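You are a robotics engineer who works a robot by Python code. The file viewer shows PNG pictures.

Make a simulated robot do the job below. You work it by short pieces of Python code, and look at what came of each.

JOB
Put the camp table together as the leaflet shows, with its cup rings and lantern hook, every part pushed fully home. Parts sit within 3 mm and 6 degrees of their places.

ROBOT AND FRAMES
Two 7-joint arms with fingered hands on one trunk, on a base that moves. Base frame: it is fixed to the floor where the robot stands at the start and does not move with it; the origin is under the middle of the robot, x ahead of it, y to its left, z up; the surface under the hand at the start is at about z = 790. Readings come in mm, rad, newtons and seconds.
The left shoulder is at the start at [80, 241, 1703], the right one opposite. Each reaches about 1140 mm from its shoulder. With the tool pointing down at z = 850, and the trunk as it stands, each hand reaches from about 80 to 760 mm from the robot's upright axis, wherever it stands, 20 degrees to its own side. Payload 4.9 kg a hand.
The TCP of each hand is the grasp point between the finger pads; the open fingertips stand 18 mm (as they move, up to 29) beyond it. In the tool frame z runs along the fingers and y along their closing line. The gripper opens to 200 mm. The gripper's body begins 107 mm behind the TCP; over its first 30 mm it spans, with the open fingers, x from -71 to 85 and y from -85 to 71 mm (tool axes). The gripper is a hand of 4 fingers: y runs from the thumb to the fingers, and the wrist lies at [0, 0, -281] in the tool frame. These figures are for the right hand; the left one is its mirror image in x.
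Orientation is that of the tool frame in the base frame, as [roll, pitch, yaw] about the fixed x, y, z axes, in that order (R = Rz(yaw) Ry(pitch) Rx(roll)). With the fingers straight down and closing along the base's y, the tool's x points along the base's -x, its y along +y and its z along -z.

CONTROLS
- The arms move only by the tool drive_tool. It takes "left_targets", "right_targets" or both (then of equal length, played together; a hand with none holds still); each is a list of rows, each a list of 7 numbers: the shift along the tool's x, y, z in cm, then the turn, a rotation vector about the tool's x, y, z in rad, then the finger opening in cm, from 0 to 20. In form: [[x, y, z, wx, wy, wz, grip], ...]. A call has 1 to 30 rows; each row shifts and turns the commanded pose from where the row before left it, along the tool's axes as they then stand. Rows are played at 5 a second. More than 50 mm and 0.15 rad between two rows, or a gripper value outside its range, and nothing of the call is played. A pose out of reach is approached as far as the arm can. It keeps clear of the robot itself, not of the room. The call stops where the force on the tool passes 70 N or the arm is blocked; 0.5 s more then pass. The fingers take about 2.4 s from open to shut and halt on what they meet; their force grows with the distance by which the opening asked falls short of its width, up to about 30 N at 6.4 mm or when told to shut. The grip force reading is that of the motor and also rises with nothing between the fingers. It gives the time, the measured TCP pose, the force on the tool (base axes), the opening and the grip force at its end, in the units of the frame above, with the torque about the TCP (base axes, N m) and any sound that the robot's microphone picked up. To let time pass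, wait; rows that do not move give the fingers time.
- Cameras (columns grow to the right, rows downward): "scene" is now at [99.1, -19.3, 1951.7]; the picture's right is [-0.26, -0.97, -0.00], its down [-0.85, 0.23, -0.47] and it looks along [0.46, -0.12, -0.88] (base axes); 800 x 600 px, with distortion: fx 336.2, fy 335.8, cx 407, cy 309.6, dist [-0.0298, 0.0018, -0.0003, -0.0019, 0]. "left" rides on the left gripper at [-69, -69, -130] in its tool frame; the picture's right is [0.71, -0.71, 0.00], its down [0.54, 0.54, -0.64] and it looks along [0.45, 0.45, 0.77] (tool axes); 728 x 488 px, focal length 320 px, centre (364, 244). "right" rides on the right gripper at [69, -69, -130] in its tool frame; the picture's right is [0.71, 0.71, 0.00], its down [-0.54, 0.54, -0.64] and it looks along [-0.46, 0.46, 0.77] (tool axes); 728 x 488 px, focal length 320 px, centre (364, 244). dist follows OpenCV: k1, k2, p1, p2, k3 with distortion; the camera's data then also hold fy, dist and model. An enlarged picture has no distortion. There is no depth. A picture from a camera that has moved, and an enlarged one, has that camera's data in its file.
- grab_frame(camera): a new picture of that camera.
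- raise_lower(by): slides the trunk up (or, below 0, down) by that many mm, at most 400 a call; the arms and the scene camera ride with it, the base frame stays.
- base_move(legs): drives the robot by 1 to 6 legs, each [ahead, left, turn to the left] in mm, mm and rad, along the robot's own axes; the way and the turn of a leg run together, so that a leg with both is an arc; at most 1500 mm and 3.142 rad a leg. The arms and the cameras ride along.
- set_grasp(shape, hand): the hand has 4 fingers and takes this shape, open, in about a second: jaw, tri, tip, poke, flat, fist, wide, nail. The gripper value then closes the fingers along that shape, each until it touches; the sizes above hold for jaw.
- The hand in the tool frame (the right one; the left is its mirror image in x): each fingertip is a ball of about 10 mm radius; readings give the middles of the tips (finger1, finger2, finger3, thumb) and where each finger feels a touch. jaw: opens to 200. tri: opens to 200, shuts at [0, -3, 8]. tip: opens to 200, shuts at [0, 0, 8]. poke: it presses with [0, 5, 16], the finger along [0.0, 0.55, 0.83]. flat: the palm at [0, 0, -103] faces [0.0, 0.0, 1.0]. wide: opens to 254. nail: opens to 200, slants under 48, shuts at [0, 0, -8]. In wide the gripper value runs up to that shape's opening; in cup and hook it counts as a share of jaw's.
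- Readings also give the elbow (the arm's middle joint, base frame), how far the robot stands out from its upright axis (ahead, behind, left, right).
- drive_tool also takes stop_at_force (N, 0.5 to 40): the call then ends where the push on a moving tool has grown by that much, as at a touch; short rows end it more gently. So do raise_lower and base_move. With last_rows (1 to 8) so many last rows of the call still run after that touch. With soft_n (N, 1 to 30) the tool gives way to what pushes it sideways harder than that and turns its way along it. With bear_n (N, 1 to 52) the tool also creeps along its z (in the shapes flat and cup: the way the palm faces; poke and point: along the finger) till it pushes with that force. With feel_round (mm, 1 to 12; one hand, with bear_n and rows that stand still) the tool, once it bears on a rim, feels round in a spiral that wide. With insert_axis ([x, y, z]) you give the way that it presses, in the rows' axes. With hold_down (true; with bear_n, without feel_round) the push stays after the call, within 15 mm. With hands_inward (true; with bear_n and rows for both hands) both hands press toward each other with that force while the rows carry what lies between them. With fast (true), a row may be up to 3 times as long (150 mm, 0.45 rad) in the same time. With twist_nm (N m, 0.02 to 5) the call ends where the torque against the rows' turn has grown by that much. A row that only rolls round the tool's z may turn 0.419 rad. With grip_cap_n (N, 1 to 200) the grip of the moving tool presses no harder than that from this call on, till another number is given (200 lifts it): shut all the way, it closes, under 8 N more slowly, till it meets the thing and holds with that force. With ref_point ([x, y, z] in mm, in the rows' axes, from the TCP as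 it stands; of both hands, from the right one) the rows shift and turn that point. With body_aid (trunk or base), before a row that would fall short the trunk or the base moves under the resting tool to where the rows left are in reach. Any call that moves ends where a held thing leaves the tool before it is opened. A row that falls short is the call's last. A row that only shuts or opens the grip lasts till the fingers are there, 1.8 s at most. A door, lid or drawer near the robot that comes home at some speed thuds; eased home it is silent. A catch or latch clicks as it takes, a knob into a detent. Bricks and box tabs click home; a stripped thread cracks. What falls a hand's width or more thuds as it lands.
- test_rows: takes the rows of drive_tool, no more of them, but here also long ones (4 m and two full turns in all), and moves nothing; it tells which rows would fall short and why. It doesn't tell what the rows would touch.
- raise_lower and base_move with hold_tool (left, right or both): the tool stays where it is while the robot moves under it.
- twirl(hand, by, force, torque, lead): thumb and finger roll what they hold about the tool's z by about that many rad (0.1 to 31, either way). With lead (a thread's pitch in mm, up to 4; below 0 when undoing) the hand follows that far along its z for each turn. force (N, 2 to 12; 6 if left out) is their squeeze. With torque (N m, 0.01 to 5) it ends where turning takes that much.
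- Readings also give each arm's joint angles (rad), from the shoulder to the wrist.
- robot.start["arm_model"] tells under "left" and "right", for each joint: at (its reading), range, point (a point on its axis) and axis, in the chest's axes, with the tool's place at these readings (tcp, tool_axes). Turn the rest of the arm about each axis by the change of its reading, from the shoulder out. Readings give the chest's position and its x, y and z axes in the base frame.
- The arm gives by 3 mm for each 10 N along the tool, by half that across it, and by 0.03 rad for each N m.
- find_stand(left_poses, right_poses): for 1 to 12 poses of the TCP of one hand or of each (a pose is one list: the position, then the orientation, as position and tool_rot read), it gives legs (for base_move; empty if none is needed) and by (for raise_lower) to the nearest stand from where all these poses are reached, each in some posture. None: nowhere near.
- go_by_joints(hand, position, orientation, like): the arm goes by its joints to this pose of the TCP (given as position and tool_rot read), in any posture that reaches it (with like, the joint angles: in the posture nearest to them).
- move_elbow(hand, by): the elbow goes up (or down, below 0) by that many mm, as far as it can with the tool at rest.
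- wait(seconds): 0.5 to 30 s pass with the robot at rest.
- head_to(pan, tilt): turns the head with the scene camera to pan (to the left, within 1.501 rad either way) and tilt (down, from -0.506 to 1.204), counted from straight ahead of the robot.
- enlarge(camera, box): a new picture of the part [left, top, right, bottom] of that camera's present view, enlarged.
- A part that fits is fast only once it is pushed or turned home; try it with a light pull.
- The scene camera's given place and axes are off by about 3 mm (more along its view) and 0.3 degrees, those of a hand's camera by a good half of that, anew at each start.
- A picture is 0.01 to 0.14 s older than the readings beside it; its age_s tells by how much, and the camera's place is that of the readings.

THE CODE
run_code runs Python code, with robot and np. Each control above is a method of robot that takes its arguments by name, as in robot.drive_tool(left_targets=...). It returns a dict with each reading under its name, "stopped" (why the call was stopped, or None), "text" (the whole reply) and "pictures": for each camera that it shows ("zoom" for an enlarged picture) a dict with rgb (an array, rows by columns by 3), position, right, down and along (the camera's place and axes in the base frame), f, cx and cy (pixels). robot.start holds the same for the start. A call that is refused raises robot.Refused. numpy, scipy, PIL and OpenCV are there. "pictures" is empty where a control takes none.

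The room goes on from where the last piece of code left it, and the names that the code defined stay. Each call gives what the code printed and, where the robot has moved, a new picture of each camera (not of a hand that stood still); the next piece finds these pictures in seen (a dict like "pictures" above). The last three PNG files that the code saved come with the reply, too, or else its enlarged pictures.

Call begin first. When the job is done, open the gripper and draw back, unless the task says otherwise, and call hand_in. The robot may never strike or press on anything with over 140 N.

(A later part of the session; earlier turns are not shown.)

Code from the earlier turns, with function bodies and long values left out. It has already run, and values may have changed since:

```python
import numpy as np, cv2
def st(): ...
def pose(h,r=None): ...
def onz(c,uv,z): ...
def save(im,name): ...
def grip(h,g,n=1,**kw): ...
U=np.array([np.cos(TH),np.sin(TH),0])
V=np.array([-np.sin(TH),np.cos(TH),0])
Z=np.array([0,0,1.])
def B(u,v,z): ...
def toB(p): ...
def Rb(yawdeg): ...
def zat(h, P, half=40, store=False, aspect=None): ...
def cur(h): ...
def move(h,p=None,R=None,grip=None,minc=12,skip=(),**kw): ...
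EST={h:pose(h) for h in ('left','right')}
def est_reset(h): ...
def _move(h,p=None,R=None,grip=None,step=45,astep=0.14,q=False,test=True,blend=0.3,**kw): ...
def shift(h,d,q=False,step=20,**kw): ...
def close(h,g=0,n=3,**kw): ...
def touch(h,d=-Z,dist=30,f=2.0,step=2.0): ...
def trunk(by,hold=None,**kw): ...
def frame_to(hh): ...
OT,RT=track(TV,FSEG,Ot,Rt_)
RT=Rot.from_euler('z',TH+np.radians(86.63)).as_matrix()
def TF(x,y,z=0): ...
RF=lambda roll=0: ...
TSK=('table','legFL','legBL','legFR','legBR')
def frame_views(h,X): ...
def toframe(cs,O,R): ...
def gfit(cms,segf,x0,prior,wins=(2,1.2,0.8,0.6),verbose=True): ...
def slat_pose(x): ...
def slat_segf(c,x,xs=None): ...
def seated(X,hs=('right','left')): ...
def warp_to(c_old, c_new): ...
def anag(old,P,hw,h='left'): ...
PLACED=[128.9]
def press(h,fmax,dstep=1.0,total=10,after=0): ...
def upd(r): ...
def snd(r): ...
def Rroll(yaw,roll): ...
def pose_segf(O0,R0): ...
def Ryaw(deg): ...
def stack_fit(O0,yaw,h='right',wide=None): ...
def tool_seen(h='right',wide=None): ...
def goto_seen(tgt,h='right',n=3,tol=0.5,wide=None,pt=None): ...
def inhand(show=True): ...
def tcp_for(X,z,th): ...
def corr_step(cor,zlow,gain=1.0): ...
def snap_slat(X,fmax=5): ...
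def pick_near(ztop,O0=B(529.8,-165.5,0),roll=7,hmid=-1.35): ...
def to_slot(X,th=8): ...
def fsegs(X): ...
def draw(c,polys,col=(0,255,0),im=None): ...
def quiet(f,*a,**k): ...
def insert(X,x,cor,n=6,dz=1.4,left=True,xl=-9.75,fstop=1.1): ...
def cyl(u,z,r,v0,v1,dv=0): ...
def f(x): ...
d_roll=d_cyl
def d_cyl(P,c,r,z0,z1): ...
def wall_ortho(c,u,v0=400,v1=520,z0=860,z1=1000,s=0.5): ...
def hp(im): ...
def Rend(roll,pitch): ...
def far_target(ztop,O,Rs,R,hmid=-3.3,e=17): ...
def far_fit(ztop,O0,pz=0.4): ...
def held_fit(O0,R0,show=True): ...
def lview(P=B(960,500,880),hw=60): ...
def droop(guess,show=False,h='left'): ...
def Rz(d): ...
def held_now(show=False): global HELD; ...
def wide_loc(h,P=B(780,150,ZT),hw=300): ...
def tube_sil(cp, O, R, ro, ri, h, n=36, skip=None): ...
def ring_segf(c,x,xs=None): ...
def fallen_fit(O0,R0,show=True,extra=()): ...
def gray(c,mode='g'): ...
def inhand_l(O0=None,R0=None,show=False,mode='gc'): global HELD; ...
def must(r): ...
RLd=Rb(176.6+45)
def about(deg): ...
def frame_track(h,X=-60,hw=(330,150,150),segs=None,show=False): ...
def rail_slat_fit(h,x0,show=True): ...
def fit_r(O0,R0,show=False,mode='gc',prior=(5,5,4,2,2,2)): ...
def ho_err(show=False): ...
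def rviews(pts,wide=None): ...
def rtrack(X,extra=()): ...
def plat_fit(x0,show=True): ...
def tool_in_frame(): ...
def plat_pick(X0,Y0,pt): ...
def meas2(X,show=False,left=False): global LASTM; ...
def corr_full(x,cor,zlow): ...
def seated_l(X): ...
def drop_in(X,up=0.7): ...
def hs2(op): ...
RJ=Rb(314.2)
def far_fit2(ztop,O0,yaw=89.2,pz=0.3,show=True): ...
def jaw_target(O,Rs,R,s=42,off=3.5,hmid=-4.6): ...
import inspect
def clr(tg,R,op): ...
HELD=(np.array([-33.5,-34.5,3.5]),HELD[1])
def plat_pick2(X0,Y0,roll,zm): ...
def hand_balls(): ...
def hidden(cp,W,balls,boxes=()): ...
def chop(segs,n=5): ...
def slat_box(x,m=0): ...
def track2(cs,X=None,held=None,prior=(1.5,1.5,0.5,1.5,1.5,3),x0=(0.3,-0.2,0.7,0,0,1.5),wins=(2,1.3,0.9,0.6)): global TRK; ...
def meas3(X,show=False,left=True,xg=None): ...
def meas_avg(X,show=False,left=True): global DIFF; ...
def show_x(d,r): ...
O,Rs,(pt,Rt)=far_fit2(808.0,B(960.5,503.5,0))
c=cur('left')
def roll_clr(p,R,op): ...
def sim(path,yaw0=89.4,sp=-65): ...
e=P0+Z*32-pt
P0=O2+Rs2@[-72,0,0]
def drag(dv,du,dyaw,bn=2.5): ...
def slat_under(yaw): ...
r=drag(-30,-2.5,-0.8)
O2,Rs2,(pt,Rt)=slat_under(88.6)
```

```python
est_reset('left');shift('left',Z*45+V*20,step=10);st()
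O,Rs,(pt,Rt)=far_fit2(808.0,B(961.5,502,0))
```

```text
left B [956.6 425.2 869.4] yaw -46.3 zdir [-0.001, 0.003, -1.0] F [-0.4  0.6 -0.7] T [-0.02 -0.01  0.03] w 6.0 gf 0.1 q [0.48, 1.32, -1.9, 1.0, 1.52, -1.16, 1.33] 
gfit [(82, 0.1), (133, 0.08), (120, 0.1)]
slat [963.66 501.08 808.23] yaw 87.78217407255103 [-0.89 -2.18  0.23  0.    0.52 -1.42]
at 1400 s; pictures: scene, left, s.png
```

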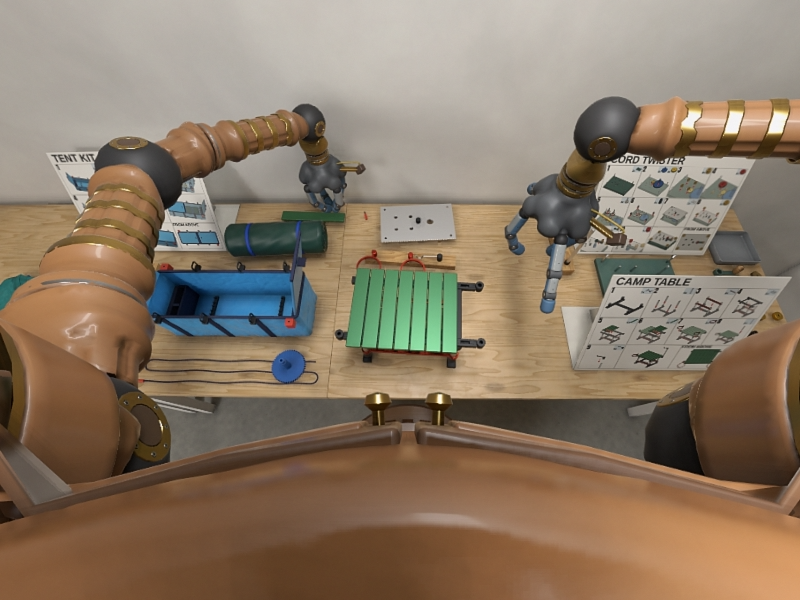

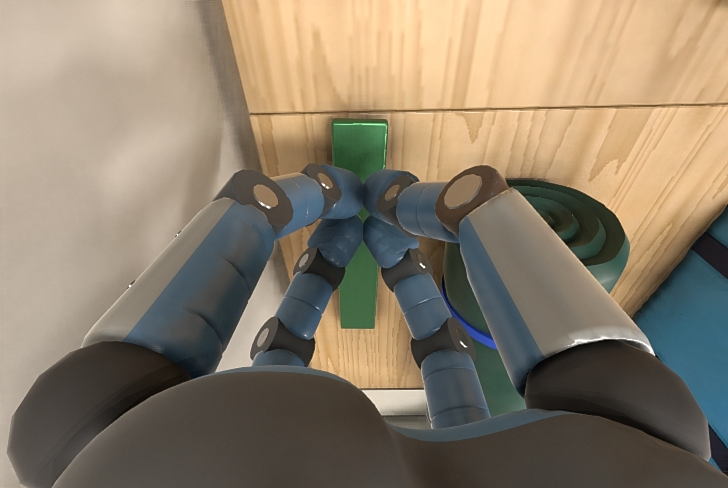

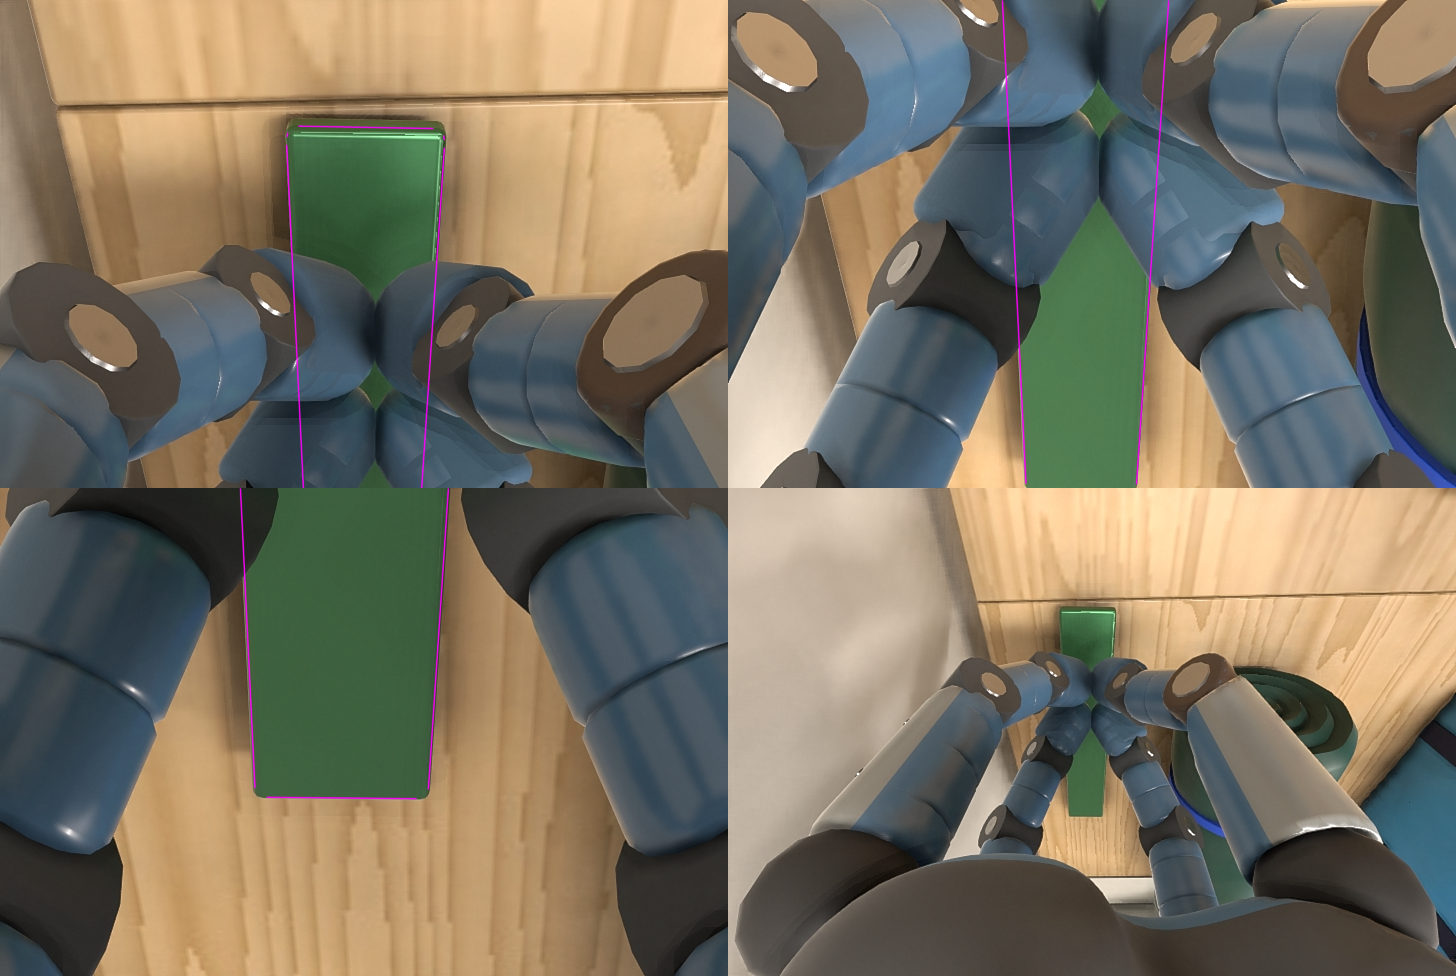

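```python
RJ8=Rb(314.2+87.8-89.3)
for s_ in (55,62,68):
  for off in (2,4,6):
    for op in (68,72,78,84):
        gap=(op/2+10)*0.7071-10.5-17-off
        if 0.5<gap<3: tg=jaw_target(O,Rs,RJ8,s=s_,off=off,hmid=-3.5);print(s_,off,op,toB(tg),'tipgap %.1f'%gap,clr(tg,RJ8,op))
```

```text
55 2 68 [967.79 556.04 812.23] tipgap 1.6 (np.float64(-1.7), 8.8)
55 4 72 [969.79 556.04 812.23] tipgap 1.0 (np.float64(-0.3), 6.3)
55 6 78 [971.79 556.04 812.23] tipgap 1.1 (np.float64(0.9), 3.6)
62 2 68 [968.06 563.03 812.17] tipgap 1.6 (np.float64(-1.0), 8.6)
62 4 72 [970.06 563.03 812.17] tipgap 1.0 (np.float64(0.4), 6.1)
62 6 78 [972.06 563.03 812.17] tipgap 1.1 (np.float64(1.5), 3.3)
68 2 68 [968.29 569.03 812.11] tipgap 1.6 (np.float64(-0.5), 8.3)
68 4 72 [970.29 569.03 812.11] tipgap 1.0 (np.float64(0.9), 5.8)
68 6 78 [972.29 569.03 812.11] tipgap 1.1 (np.float64(2.0), 3.1)
at 1400 s; pictures: none, as the robot has not moved
```

```python
move('left',B(962,440,925),RJ8,minc=5,step=20)
move('left',B(966,566,925),RJ8,grip=7.6,minc=4,step=25);grip('left',7.6,3);st()
def tgt8():
    O2,Rs2,(pt,Rt)=quiet(far_fit2,808.0,O,yaw=87.8,show=False,pz=1)
    tg=jaw_target(O2,Rs2,RJ8,s=66,off=5,hmid=-3.6);print('slat',toB(O2),'err',toB(tg-pt),'tilt',Rt[:,2]@U);return tg-pt
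e=tgt8();shift('left',e+Z*60-U*1.5,step=10,stop_at_force=1.2);st()
e=tgt8();r=shift('left',e+Z*32,step=4,stop_at_force=1.2);st();print(r.get('left_touch'))
e=tgt8();r=shift('left',e+Z*20,step=3,stop_at_force=1.2);r=st();print(r.get('left_touch'))
e=tgt8()
ROLL0=zat('scene',B(850,520,860),40)
save(ROLL0['rgb'],'a.png')
```

```text
left B [962.2 442.2 924.8] yaw -47.3 zdir [0.001, -0.002, -1.0] F [-0.   0.9 -0.1] T [ 0.    0.   -0.04] w 6.0 gf 0.0 q [0.54, 1.4, -1.89, 1.09, 1.57, -1.2, 1.32] 
left B [966.3 568.2 924. ] yaw -47.3 zdir [-0.001, -0.003, -1.0] F [0.5 0.4 0. ] T [0.02 0.03 0.03] w 75.9 gf 0.0 q [0.66, 1.39, -1.88, 0.99, 1.59, -1.21, 1.09] 
slat [962.58 499.9  808.82] err [   3.77   -1.84 -110.43] tilt -0.0010934949611845865
left B [968.8 565.5 873.8] yaw -47.3 zdir [-0.001, -0.003, -1.0] F [-0.1  0.3  0.4] T [ 0.01 -0.02 -0.03] w 75.9 gf 0.0 q [0.61, 1.32, -1.89, 0.87, 1.58, -1.16, 1.04] 
slat [963.75 499.77 807.3 ] err [  1.24  -0.09 -59.55] tilt -0.00028859574138407994
left B [970.8 564.6 846.4] yaw -47.3 zdir [-0.001, -0.003, -1.0] F [ 0.4 -0.4 -0.8] T [0.   0.   0.02] w 75.9 gf 0.2 q [0.57, 1.27, -1.88, 0.78, 1.57, -1.14, 1.0] 
None
slat [961.83 499.47 807.6 ] err [  0.2   -0.25 -33.11] tilt 0.00013782229365584702
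left B [971.8 565.3 832.7] yaw -47.3 zdir [-0.001, -0.003, -1.0] F [-0.2 -0.6  0.4] T [ 0.   -0.04  0.05] w 75.9 gf 0.1 q [0.55, 1.25, -1.87, 0.74, 1.57, -1.13, 0.98] 
None
slat [964.28 499.61 807.45] err [  0.14  -0.13 -20.18] tilt 0.0011759927291460671
at 1411 s; pictures: scene, left, a.png
```

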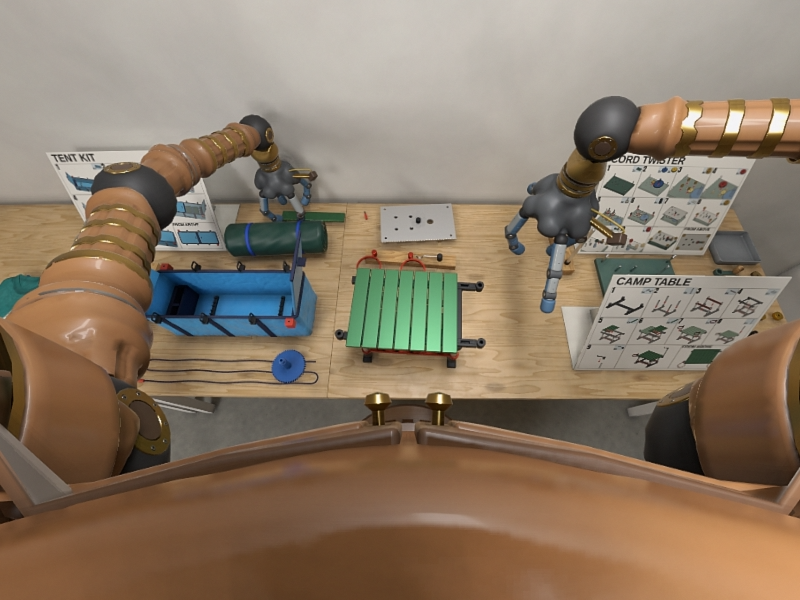

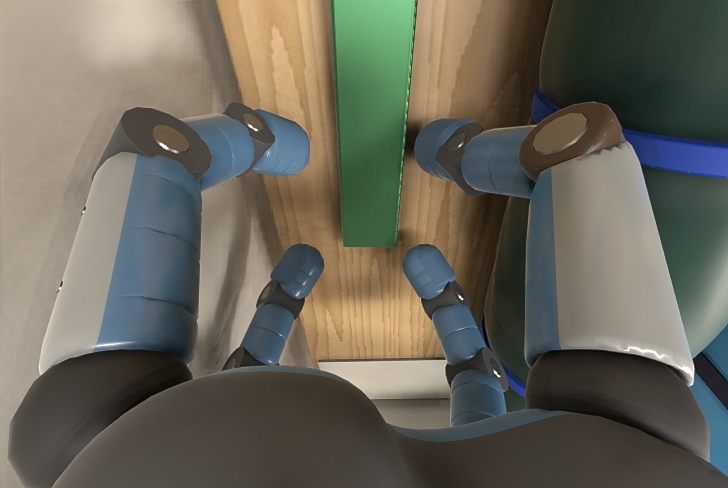

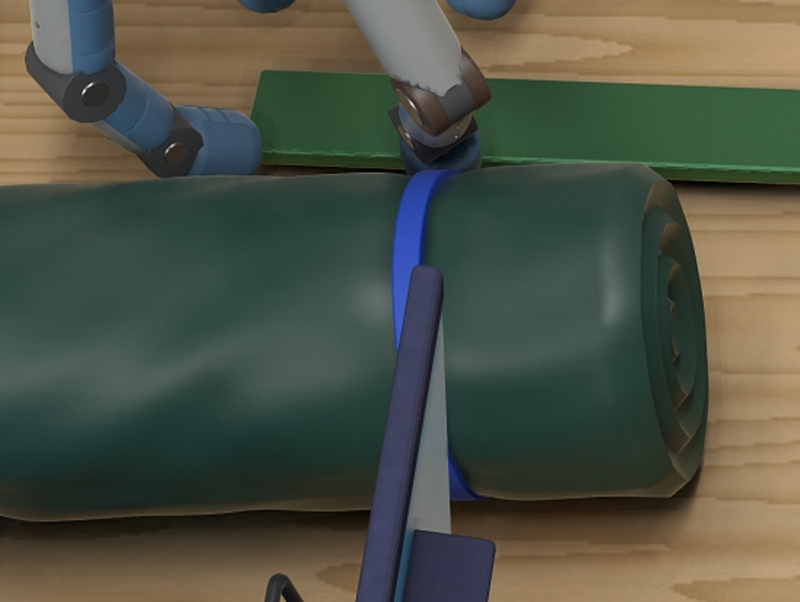

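```python
for i in range(12):
    if e[2]>-0.9: break
    d=Z*max(e[2],-2.2)+U*np.clip((e@U)*0.6,-0.5,0.8)
    r=shift('left',d,step=1,stop_at_force=1.2,q=True)
    t=r.get('left_touch');print(i,toB(pose('left')[0]),t,r['left_ft_force'])
    if r['stopped'] or (t and any(x is not None for x in t)): break
    e=tgt8()
r=st();print(r.get('left_touch'))
c=zat('scene',B(850,520,860),40)
save(c['rgb'],'a.png')
```

```text
0 [970.44 564.61 831.9 ] None [-0.3, 0.4, -0.1]
slat [963.16 499.22 807.24] err [  0.11   1.01 -18.25] tilt -0.00033895806228914453
1 [971.06 564.98 828.6 ] None [-0.3, 0.0, -0.1]
slat [963.95 498.79 807.88] err [ -0.2    0.97 -15.78] tilt -0.001663615621091936
2 [971.11 564.79 827.  ] None [-0.4, -0.4, 0.0]
slat [963.66 499.72 808.58] err [  0.21   1.04 -14.38] tilt -0.002626430596810952
3 [971.58 565.74 825.7 ] None [0.1, 0.3, 0.6]
slat [963.43 499.45 807.35] err [ -0.51   0.3  -11.94] tilt 0.0006483994681363654
4 [970.82 566.26 823.7 ] None [0.0, -0.2, -1.0]
slat [963.85 499.17 807.3 ] err [ -0.06   0.46 -10.08] tilt 1.6369794398971672e-05
5 [969.1  564.56 821.1 ] None [-0.2, -0.7, 0.4]
slat [964.73 499.35 807.48] err [ 0.38  0.91 -8.14] tilt 0.0004702344169628849
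6 [972.24 564.05 819.3 ] None [-0.1, 0.3, 0.2]
slat [963.97 498.97 806.19] err [-0.21  1.43 -6.02] tilt -0.0009606283001965187
7 [969.12 563.73 816.9 ] None [-0.4, 0.0, 0.1]
slat [964.25 499.63 807.63] err [ 0.21  1.8  -4.24] tilt -0.0020302190880167343
8 [970.85 564.61 815.1 ] None [0.0, -0.3, -0.7]
slat [963.41 499.23 808.34] err [-0.21  0.9  -1.63] tilt -0.0014993271660942334
9 [971.13 563.55 812.3 ] None [-0.3, -0.3, 0.4]
slat [962.34 498.62 808.68] err [0.22 1.15 0.51] tilt 0.000204024566937426
None
at 1421 s; pictures: scene, left, a.png
```

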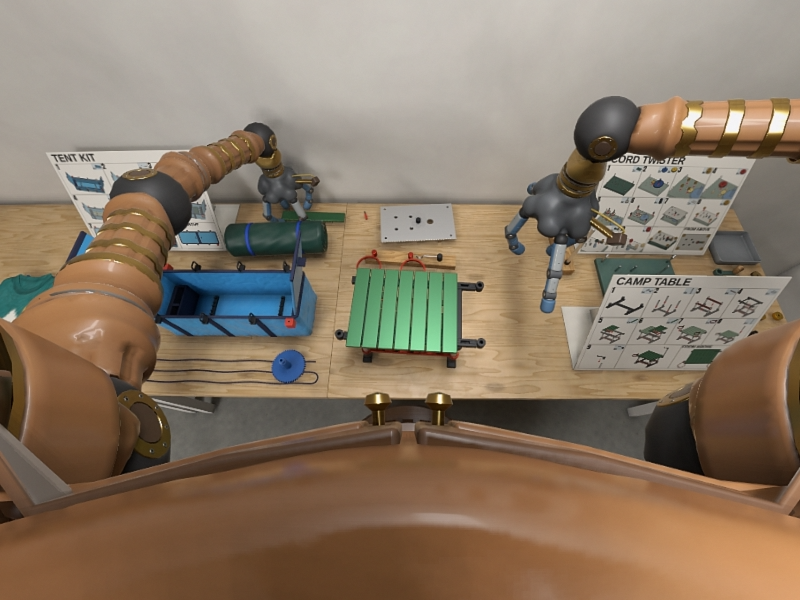

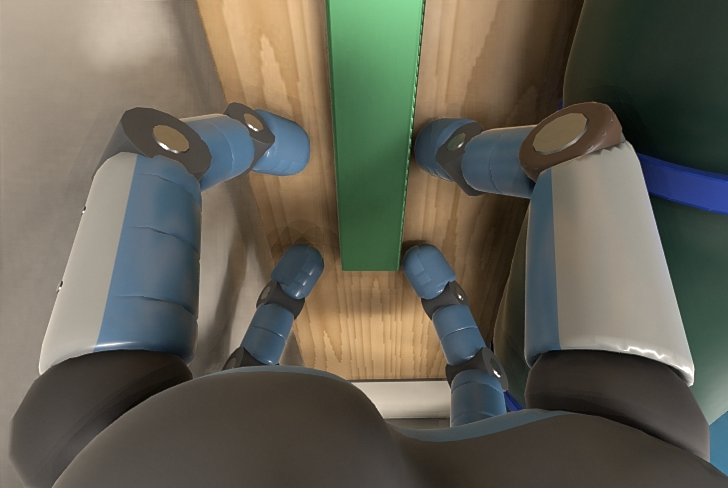

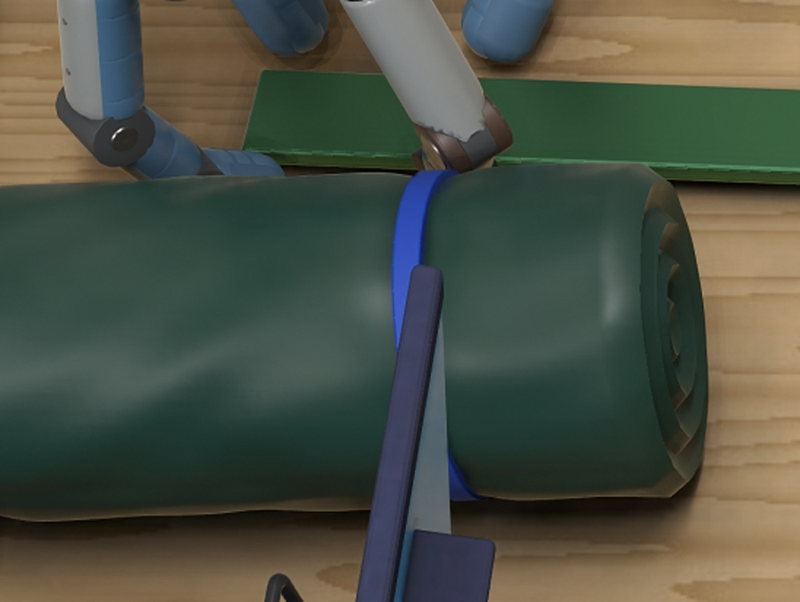

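```python
close('left',3.6,3,grip_cap_n=12);r=st();t=r.get('left_touch');print(t)
HELD=(np.array([-46,-46,3.5]),HELD[1])
inhand_l()
if t and all(x is not None for x in t):
    r=must(shift('left',[0,0,14],step=3)); print(r.get('left_touch'),r['left_gripper_width']); st()
    inhand_l(show=True)
```

```text
left B [971.1 563.6 812.4] yaw -47.3 zdir [-0.001, -0.002, -1.0] F [-0.3  0.4  0.3] T [-0.01 -0.01 -0.03] w 53.6 gf 12.2 q [0.52, 1.21, -1.85, 0.66, 1.56, -1.11, 0.94] 
   tips [[-33.8, 2.3, 7.4], [-0.5, 33.1, 6.1], [32.8, -1.3, 6.8], [-0.4, -32.9, 7.6]]
[[-28.5, -3.1, 6.3], [3.6, 28.2, 6.3], [29.4, 4.3, 5.7], [-4.5, -28.7, 6.9]]
gfit [(67, 0.03), (66, 0.04), (64, 0.05)]
in tool [-45.9  -44.29   2.28] [  0.27  -1.33 -43.82] world [968.54 499.68 810.73]
left B [969.9 565.5 825.9] yaw -47.3 zdir [0.001, -0.002, -1.0] F [-0.2 -0.1  0.5] T [0.01 0.02 0.02] w 53.9 gf 12.1 q [0.54, 1.25, -1.89, 0.72, 1.59, -1.11, 0.96] 
[[-29.9, -3.9, 7.0], [3.7, 28.3, 6.0], [28.9, 3.5, 6.1], [-5.4, -28.6, 6.9]] 53.9
gfit [(66, 0.04), (64, 0.04), (59, 0.04)]
in tool [-45.32 -45.32   2.46] [ -0.09  -1.55 -44.58] world [968.84 499.44 824.16]
at 1424 s; pictures: scene, left, s.png
```

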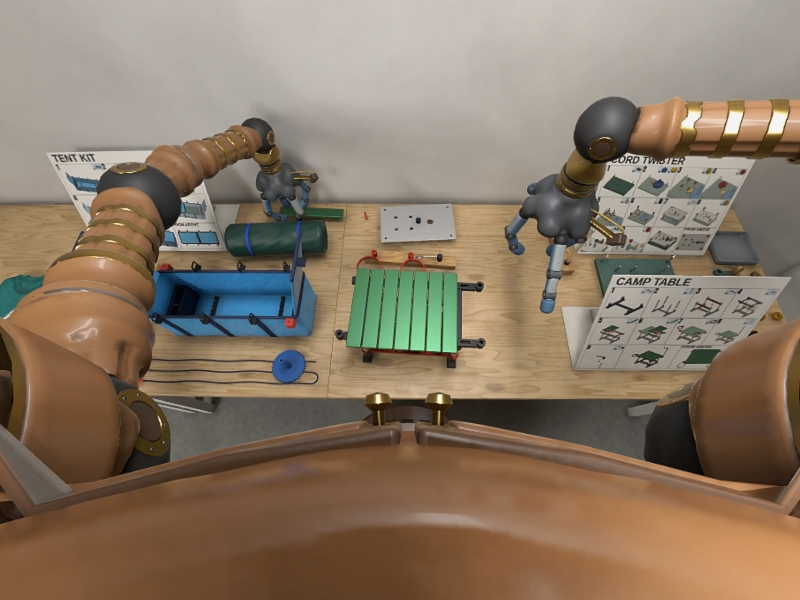

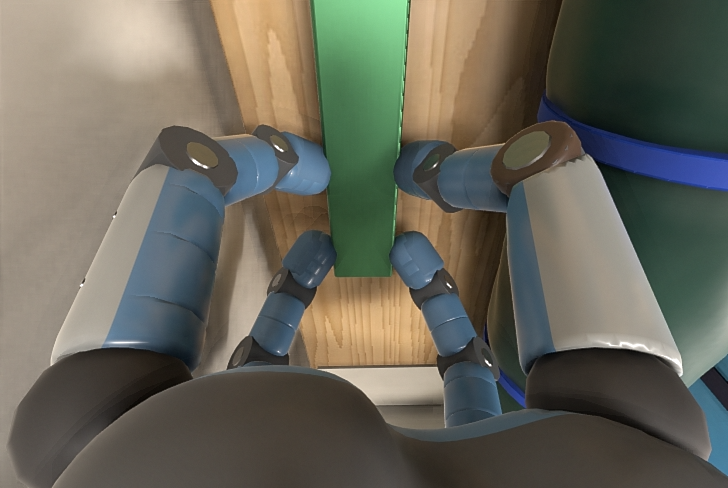

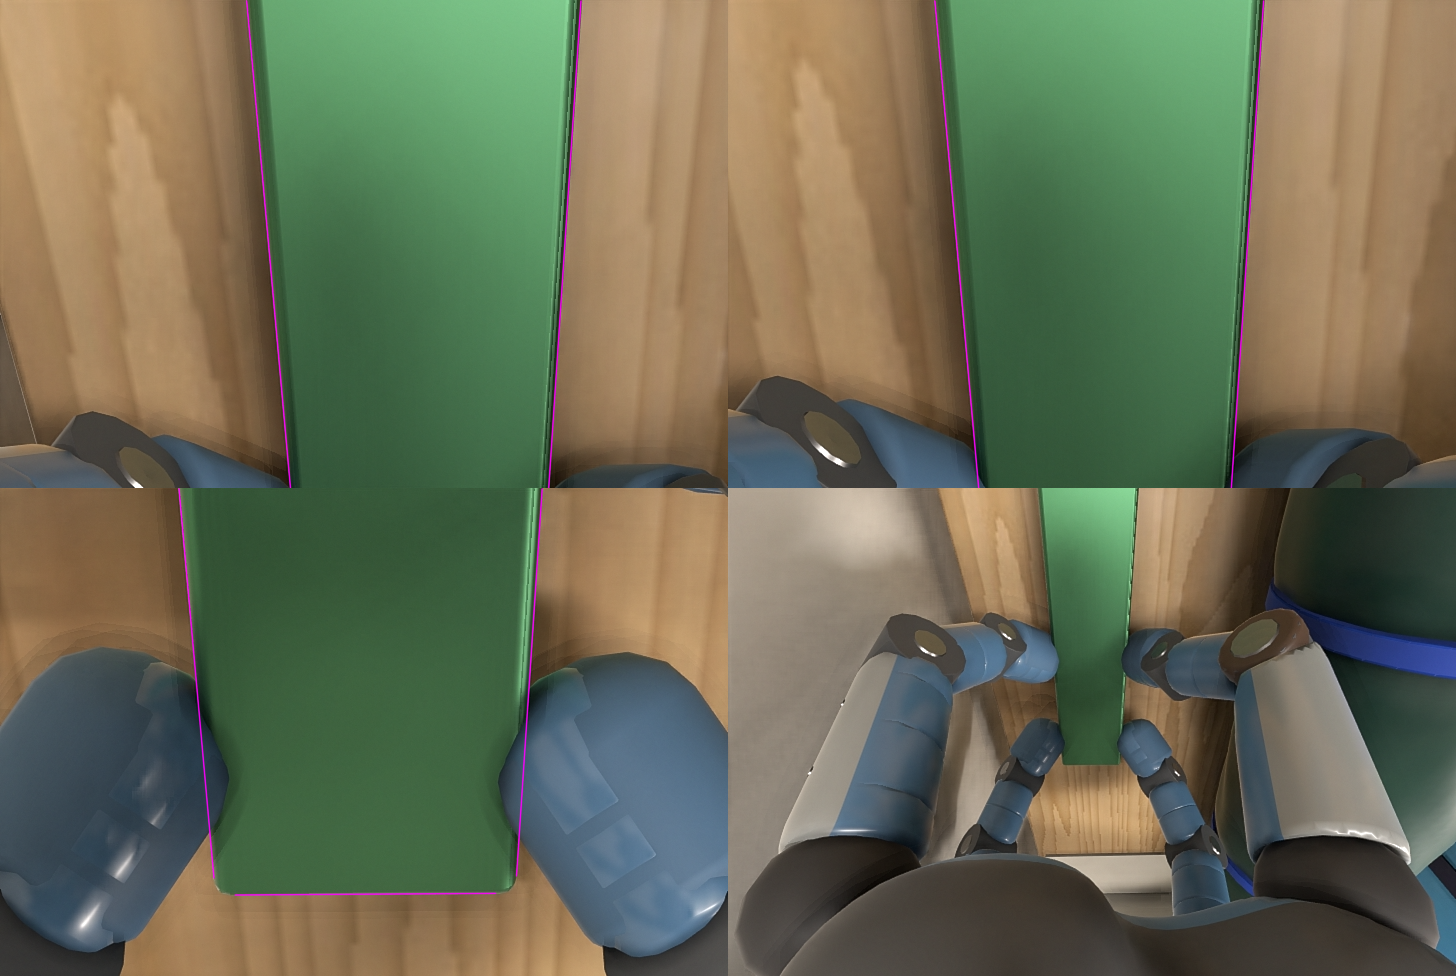

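```python
r=must(shift('left',Z*40,step=6)); print(r.get('left_touch'))
r=must(shift('left',Z*50-U*6,step=10)); print(r.get('left_touch'))
r=must(shift('left',Z*110-U*8,step=18)); print(r.get('left_touch'),r['left_gripper_width'])
r=must(move('left',B(900,400,1080),step=22,minc=8)); print(r.get('left_touch'))
trunk(80,'both'); est_reset('left'); est_reset('right')
r=must(move('left',B(770,260,1080),Rb(270),step=22,astep=0.07)); print(r.get('left_touch'))
XP=-22
r=must(move('left',TF(XP,-63,75),RLd,step=20,astep=0.07,skip=TSK)); print(r.get('left_touch'))
p,R=pose('left'); print(RT.T@(p+R@HELD[0]-OT))
r=must(shift('left',[0,0,-36],step=10)); st()
r=touch('left',dist=18,f=1.0,step=1.5); print('at',RT.T@(pose('left')[0]-OT),r['stopped'],r.get('left_touch'))
```

```text
left B [970.5 565.  866.6] yaw -47.3 zdir [0.0, -0.001, -1.0] F [0.3 0.2 0.3] T [ 0.06  0.02 -0.03] w 53.6 gf 11.9 q [0.6, 1.3, -1.88, 0.84, 1.57, -1.16, 1.03] 
[[-30.9, -5.5, 6.9], [4.0, 27.6, 6.1], [29.1, 3.9, 6.6], [-5.4, -28.9, 7.2]]
left B [962.8 565.9 916.8] yaw -47.3 zdir [0.001, -0.002, -1.0] F [-0.4 -0.5 -0.2] T [ 0.03  0.02 -0.03] w 53.5 gf 11.7 q [0.66, 1.38, -1.88, 0.99, 1.57, -1.2, 1.1] 
[[-29.8, -4.2, 7.3], [4.2, 28.3, 7.5], [29.2, 3.5, 8.2], [-5.1, -29.3, 6.6]]
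left B [ 955.8  566.  1028.3] yaw -47.3 zdir [0.001, -0.002, -1.0] F [0.4 0.2 0.2] T [-0.    0.04 -0.02] w 53.6 gf 12.1 q [0.74, 1.52, -1.83, 1.18, 1.62, -1.31, 1.18] 
[[-29.7, -4.5, 7.7], [3.4, 29.1, 7.2], [28.3, 3.6, 6.9], [-5.0, -29.0, 6.7]] 53.6
left B [ 898.6  402.6 1082.7] yaw -47.3 zdir [0.0, -0.001, -1.0] F [-0.6 -0.1 -0.7] T [ 0.04 -0.03 -0.03] w 54.9 gf 12.0 q [0.67, 1.64, -1.81, 1.52, 1.66, -1.33, 1.57] 
[[-30.6, -3.1, 7.5], [4.0, 27.8, 7.2], [29.7, 5.4, 7.2], [-5.2, -28.4, 6.9]]
trunk [186.1, 137.9, 1516.5] None
left B [ 898.1  402.9 1079.8] yaw -47.3 zdir [0.0, -0.001, -1.0] F [-1.3 -0.8  1.2] T [ 0.03 -0.07 -0.01] w 54.6 gf 11.3 q [0.64, 1.54, -1.88, 1.46, 1.58, -1.25, 1.56] 
right B [ 638.6  -90.  1101.7] yaw -3.2 zdir [-0.004, -0.001, -1.0] F [0.2 0.6 0. ] T [-0.01  0.04 -0.02] w 44.4 gf 0.1 q [1.08, 1.66, -1.98, 2.27, 1.37, -1.21, -0.29] 
left B [ 771.1  259.3 1080.8] yaw -89.9 zdir [-0.001, -0.004, -1.0] F [-0.5  0.5  0.1] T [-0.01 -0.01 -0.01] w 53.9 gf 12.0 q [0.55, 1.55, -1.92, 1.82, 1.46, -1.24, 1.29] 
[[-30.4, -4.2, 6.8], [3.4, 28.9, 7.4], [28.5, 5.5, 7.3], [-5.1, -29.5, 6.5]]
left B [ 623.7  146.2 1022.8] yaw -138.4 zdir [0.006, -0.006, -1.0] F [-0.2 -0.9 -0.1] T [-0.04 -0.05 -0.01] w 53.6 gf 12.1 q [0.32, 1.5, -2.02, 2.02, 1.28, -1.19, 0.91] 
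[[-30.1, -4.6, 7.6], [3.4, 28.8, 7.4], [28.9, 5.2, 6.2], [-5.0, -29.6, 7.0]]
[-23.18   1.17  72.79]
left B [624.6 147.1 989.1] yaw -138.8 zdir [0.002, -0.003, -1.0] F [ 0.2 -0.4 -0.2] T [ 0.03 -0.06 -0.02] w 53.7 gf 11.4 q [0.31, 1.47, -2.07, 1.97, 1.25, -1.16, 0.9] 
left B [624.1 147.5 975.7] yaw -138.7 zdir [-0.0, -0.003, -1.0] F [-0.8 -0.5  0.9] T [ 0.01  0.07 -0.02] w 54.2 gf 12.2 q [0.3, 1.44, -2.08, 1.96, 1.24, -1.16, 0.9] STOP:stopped in row 10 (left hand): the force on the tool changed by as much as was asked; the commanded pose now lies on the row's line, as far along as the tool got
at [-21.89 -63.23  28.54] stopped in row 10 (left hand): the force on the tool changed by as much as was asked; the commanded pose now lies on the row's line, as far along as the tool got [[-28.4, -3.0, 6.9], [4.1, 28.9, 6.8], [28.2, 4.5, 7.3], [-4.7, -28.9, 7.3]]
at 1445 s; pictures: scene, left
```

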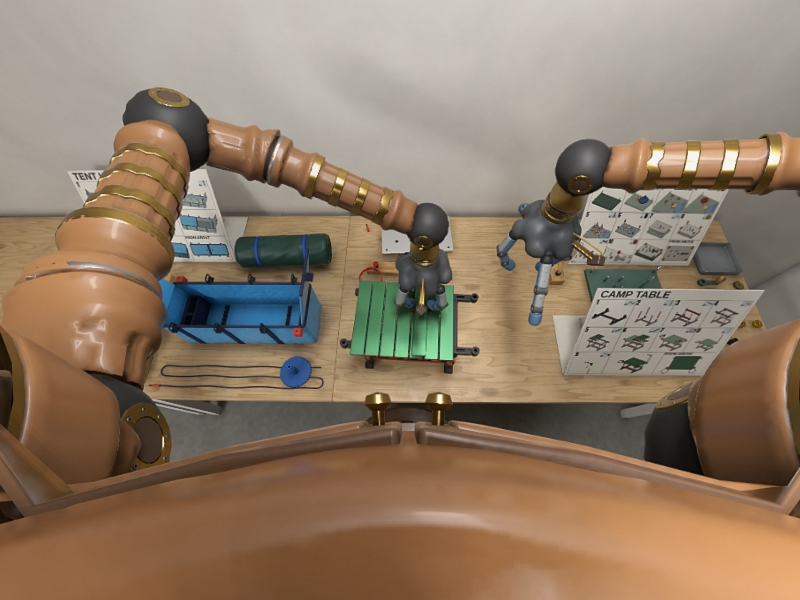

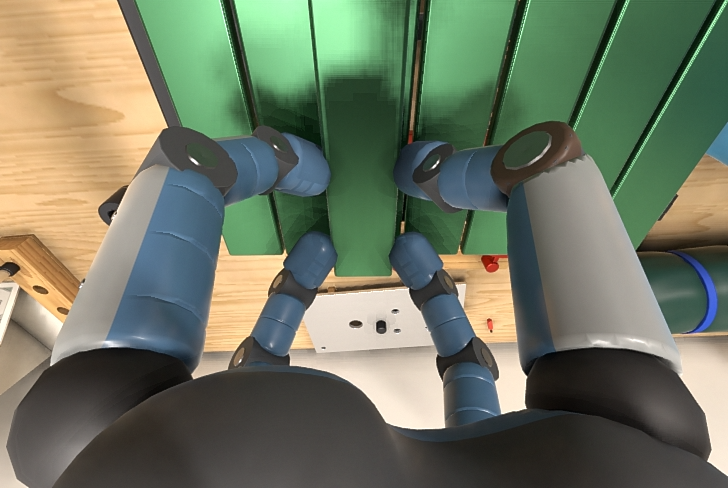

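```python
close('left',6.6,3); st()
must(shift('left',[0,0,70],step=12))
move('left',B(600,330,1200),Rb(200),grip=14,skip=TSK)
move('left',B(600,450,1220),Rb(200))
trunk(18,'both'); est_reset('left'); est_reset('right')
move('right',TF(-22,0,130),RF(5),skip=TSK)
move('right',TF(-22,0,56),RF(5),skip=TSK,step=20)
st()
def rtrack(X,extra=()):
    pts=[(TF(-128,-74.5,0),70),(TF(-165,-74.5,0),70),(TF(0,105,8),130),(TF(50,-105,8),70)]
    v=rviews(pts+list(extra));fv=v[:4]+v[-1:];segs=fsegs(PLACED[0])
    O,R=track2(fv,held=np.array([XP,-2,23.8,0,0,0.]))
    return toframe(v[4:-1],O,R),fv,O,R,segs
rtrack_new=rtrack
xs,(pt,Rt)=plat_fit([-22,-2,23.8,0,0,0])
```

```text
left B [624.1 147.5 975.7] yaw -138.7 zdir [0.001, -0.004, -1.0] F [ 0.1 -0.3 -0.5] T [-0.   -0.02 -0.01] w 66.4 gf 0.1 q [0.3, 1.44, -2.08, 1.96, 1.23, -1.16, 0.9] 
   tips [[-41.7, 1.0, 7.7], [0.0, 41.8, 6.9], [41.6, 0.3, 8.0], [0.5, -42.5, 7.9]]
left B [ 624.2  146.8 1044.5] yaw -138.8 zdir [0.001, -0.006, -1.0] F [0.2 0.1 0. ] T [ 0.03  0.02 -0.02] w 66.8 gf 0.2 q [0.33, 1.53, -1.98, 2.04, 1.33, -1.22, 0.9] 
left B [ 598.   332.2 1199. ] yaw -160.1 zdir [0.006, 0.005, -1.0] F [ 0.  -0.8  0. ] T [-0.06 -0.01  0.01] w 138.5 gf 0.1 q [0.83, 1.84, -1.79, 2.4, 1.58, -1.23, 0.31] 
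left B [ 600.4  451.  1219.1] yaw -159.7 zdir [-0.002, -0.003, -1.0] F [0.5 0.  0.9] T [0.03 0.02 0.04] w 138.6 gf 0.1 q [1.16, 1.88, -1.75, 2.42, 1.65, -1.22, -0.01] 
trunk [184.5, 137.6, 1529.2] None
left B [ 599.6  451.2 1219.8] yaw -159.7 zdir [-0.001, -0.002, -1.0] F [1.1 0.5 0.1] T [ 0.03 -0.02 -0.01] w 138.6 gf 0.1 q [1.15, 1.86, -1.8, 2.42, 1.6, -1.2, 0.01] 
right B [ 638.7  -88.8 1100.8] yaw -3.2 zdir [-0.004, -0.001, -1.0] F [-0.5  0.9 -0.5] T [0.01 0.   0.02] w 44.4 gf 0.0 q [1.07, 1.64, -2.0, 2.26, 1.34, -1.2, -0.29] 
right B [ 560.2  150.6 1077.3] yaw -3.7 zdir [0.008, 0.078, -0.997] F [0.3 0.3 0.2] T [-0.01  0.02  0.01] w 44.4 gf 0.0 q [0.6, 1.42, -1.96, 2.32, 1.16, -1.32, 0.29] 
right B [ 561.8  150.2 1002.4] yaw -3.7 zdir [0.006, 0.086, -0.996] F [-0.3  0.   0. ] T [0.04 0.   0.01] w 44.4 gf 0.0 q [0.61, 1.32, -2.09, 2.22, 1.02, -1.25, 0.25] 
loc n 234 corr [ 0.53  1.41 -0.28  0.49  2.82 -0.51] med 0.12
gfit [(59, 0.07), (82, 0.11), (36, 0.07), (60, 0.05), (98, 0.34), (85, 0.28)]
track2 [-0.05  0.17  1.06 -0.6  -0.25  1.08]
gfit [(47, 0.13), (44, 0.05), (121, 0.24), (124, 0.29), (85, 0.24), (86, 0.11)]
slat [-24.62  -2.84  24.15  -0.09  -0.4    0.23]
at 1458 s; pictures: scene, right, left, s.png
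```

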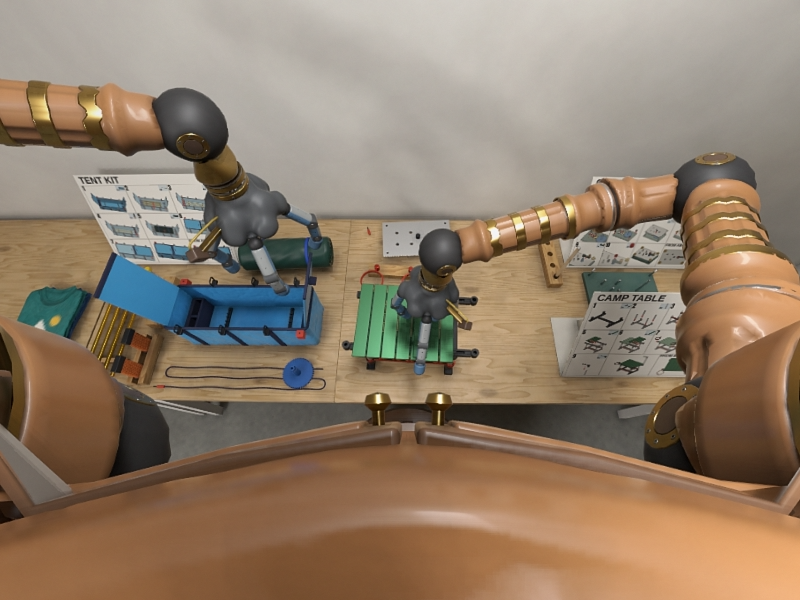

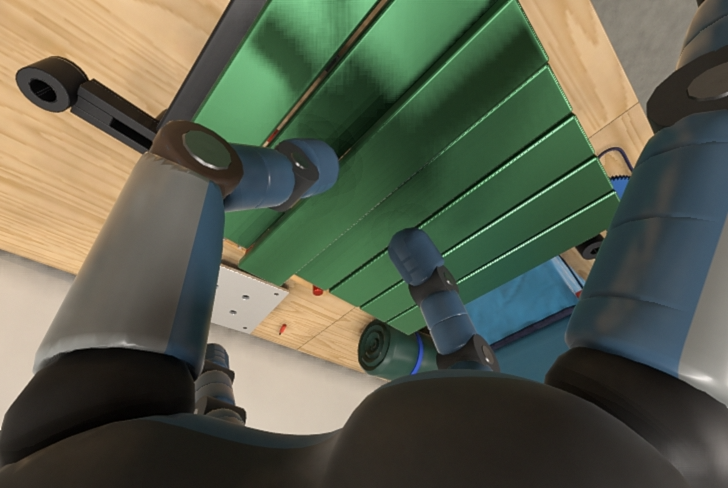

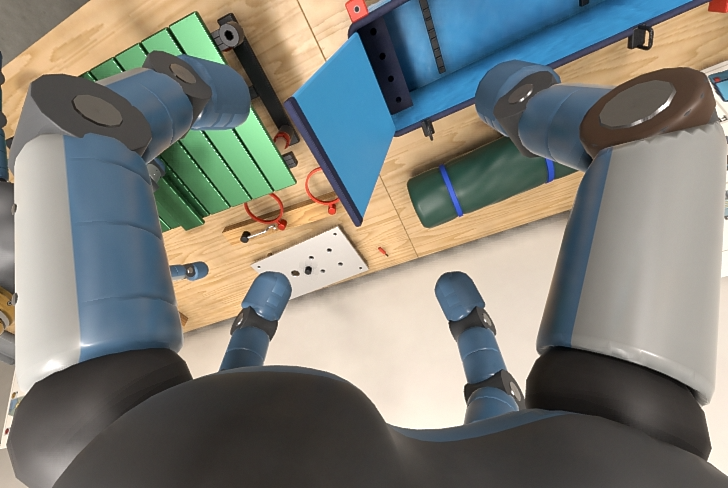

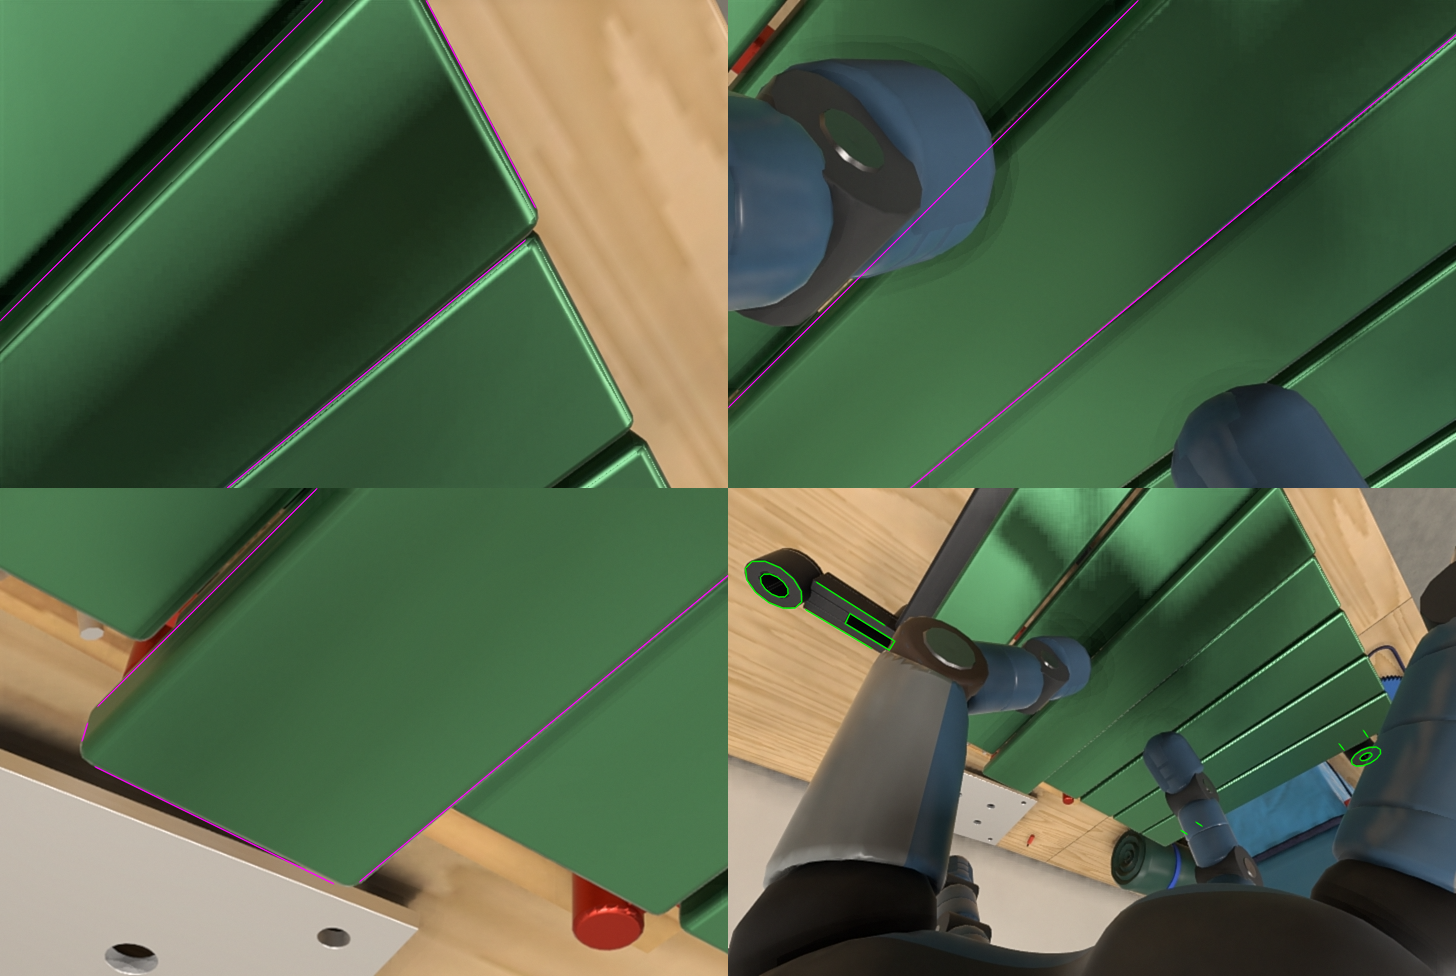

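```python
r=plat_pick2(-25.0,-3.5,5,23.4)
t=r.get('right_touch'); assert t and t[1] is not None and t[3] is not None
src=inspect.getsource(track2).replace("if abs(a[0]-b[0])>20: ss.append","if abs(a[0]-b[0])>20 or (x_==PLACED[-1] and abs(a[1]-b[1])>100 and a[0]<x_ and (RT.T@(c['p']-OT))[0]>x_): ss.append")
exec(src)
X=-128.7
INH=[0,0,7.0,-5]
p,R=tcp_for(X,40,8); must(move('right',p,R,skip=TSK,step=15,astep=0.05))
p,R=tcp_for(X,24,8); must(move('right',p,R,skip=TSK,step=6))
move('left',B(570,270,1175),Rb(135),grip=14)
st();upd(robot.wait(seconds=2))
meas=meas3
x,cor=meas(X,True,True)
```

```text
err [ 0.42  1.88 -8.6 ] [-0.07  0.01 -0.15]
  err [ 0.65 -0.06  0.5 ] [-0.09 -0.07 -0.09]
  err [-0.31  0.02 -0.12] [-0.1  -0.09 -0.07]
right B [562.1 148.6 980.4] yaw -3.3 zdir [0.004, 0.085, -0.996] F [ 0.2 -1.  -0.6] T [-0.   -0.03  0.  ] w 30.7 gf 6.2 q [0.61, 1.3, -2.13, 2.18, 0.99, -1.22, 0.23] 
   tips [[122.2, 0.0, 3.7], [-0.2, 26.4, 7.7], [-125.0, 0.2, 1.9], [0.4, -23.6, 8.0]]
[None, [-0.2, 17.5, 8.3], None, [-0.1, -17.1, 8.8]] 30.7
right B [556.   40.3 994.2] yaw -3.4 zdir [0.01, 0.226, -0.974] F [0.1 0.5 0.4] T [-0.03  0.01  0.01] w 30.7 gf 5.9 q [0.97, 1.41, -2.25, 2.31, 0.96, -0.98, 0.0] 
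right B [556.2  40.  977.2] yaw -3.4 zdir [0.01, 0.226, -0.974] F [ 0.1  0.3 -0.9] T [ 0.02 -0.   -0.02] w 30.7 gf 6.7 q [0.97, 1.38, -2.27, 2.28, 0.94, -0.97, -0.0] 
left B [ 569.3  268.4 1174.7] yaw 134.9 zdir [0.001, -0.002, -1.0] F [ 0.1 -0.4  0. ] T [ 0.03  0.02 -0.02] w 138.6 gf 0.0 q [0.64, 1.75, -1.88, 2.4, 1.46, -1.23, -0.61] 
loc n 387 corr [-0.98  0.84 -0.19 -1.43  2.29  0.85] med 0.18
gfit [(49, 0.17), (48, 0.06), (53, 0.28), (36, 0.54)]
track2 [ 0.13 -0.48  1.35 -0.07 -0.09 -0.71]
gfit [(58, 0.04), (141, 0.15), (92, 0.08)]
slat [-132.05   -1.15   23.1    -0.08   -9.28    0.33] hand [-132.06   -1.85   23.12    0.27   -8.3     0.12]
loc n 608 corr [ 0.53  0.41  1.07  0.22 -0.27 -0.58] med 0.12
gfit [(16, 0.12), (56, 0.14), (9, 0.12), (53, 0.5), (37, 0.22), (8, 0.1), (42, 0.44), (227, 0.21)]
track2 [ 0.34 -1.79  0.14  0.86  1.52  1.21]
gfit [(97, 0.08), (109, 0.04), (108, 0.05)]
left [-130.49   -1.54   23.73   -0.09   -8.13    0.21]
gfit [(54, 0.14), (119, 0.12), (86, 0.26), (96, 0.07), (106, 0.07), (91, 0.04)]
both [-131.61   -1.     22.6    -0.15   -8.17    0.26]
   front tenon corners [array([-11.  ,  -1.09,   5.4 ]), array([ 9.  , -0.99,  8.27])]
   back tenon corners [array([-10.36,  -1.09,   5.84]), array([ 9.64, -0.99,  8.71])]
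at 1474 s; pictures: scene, right, left, m.png
```

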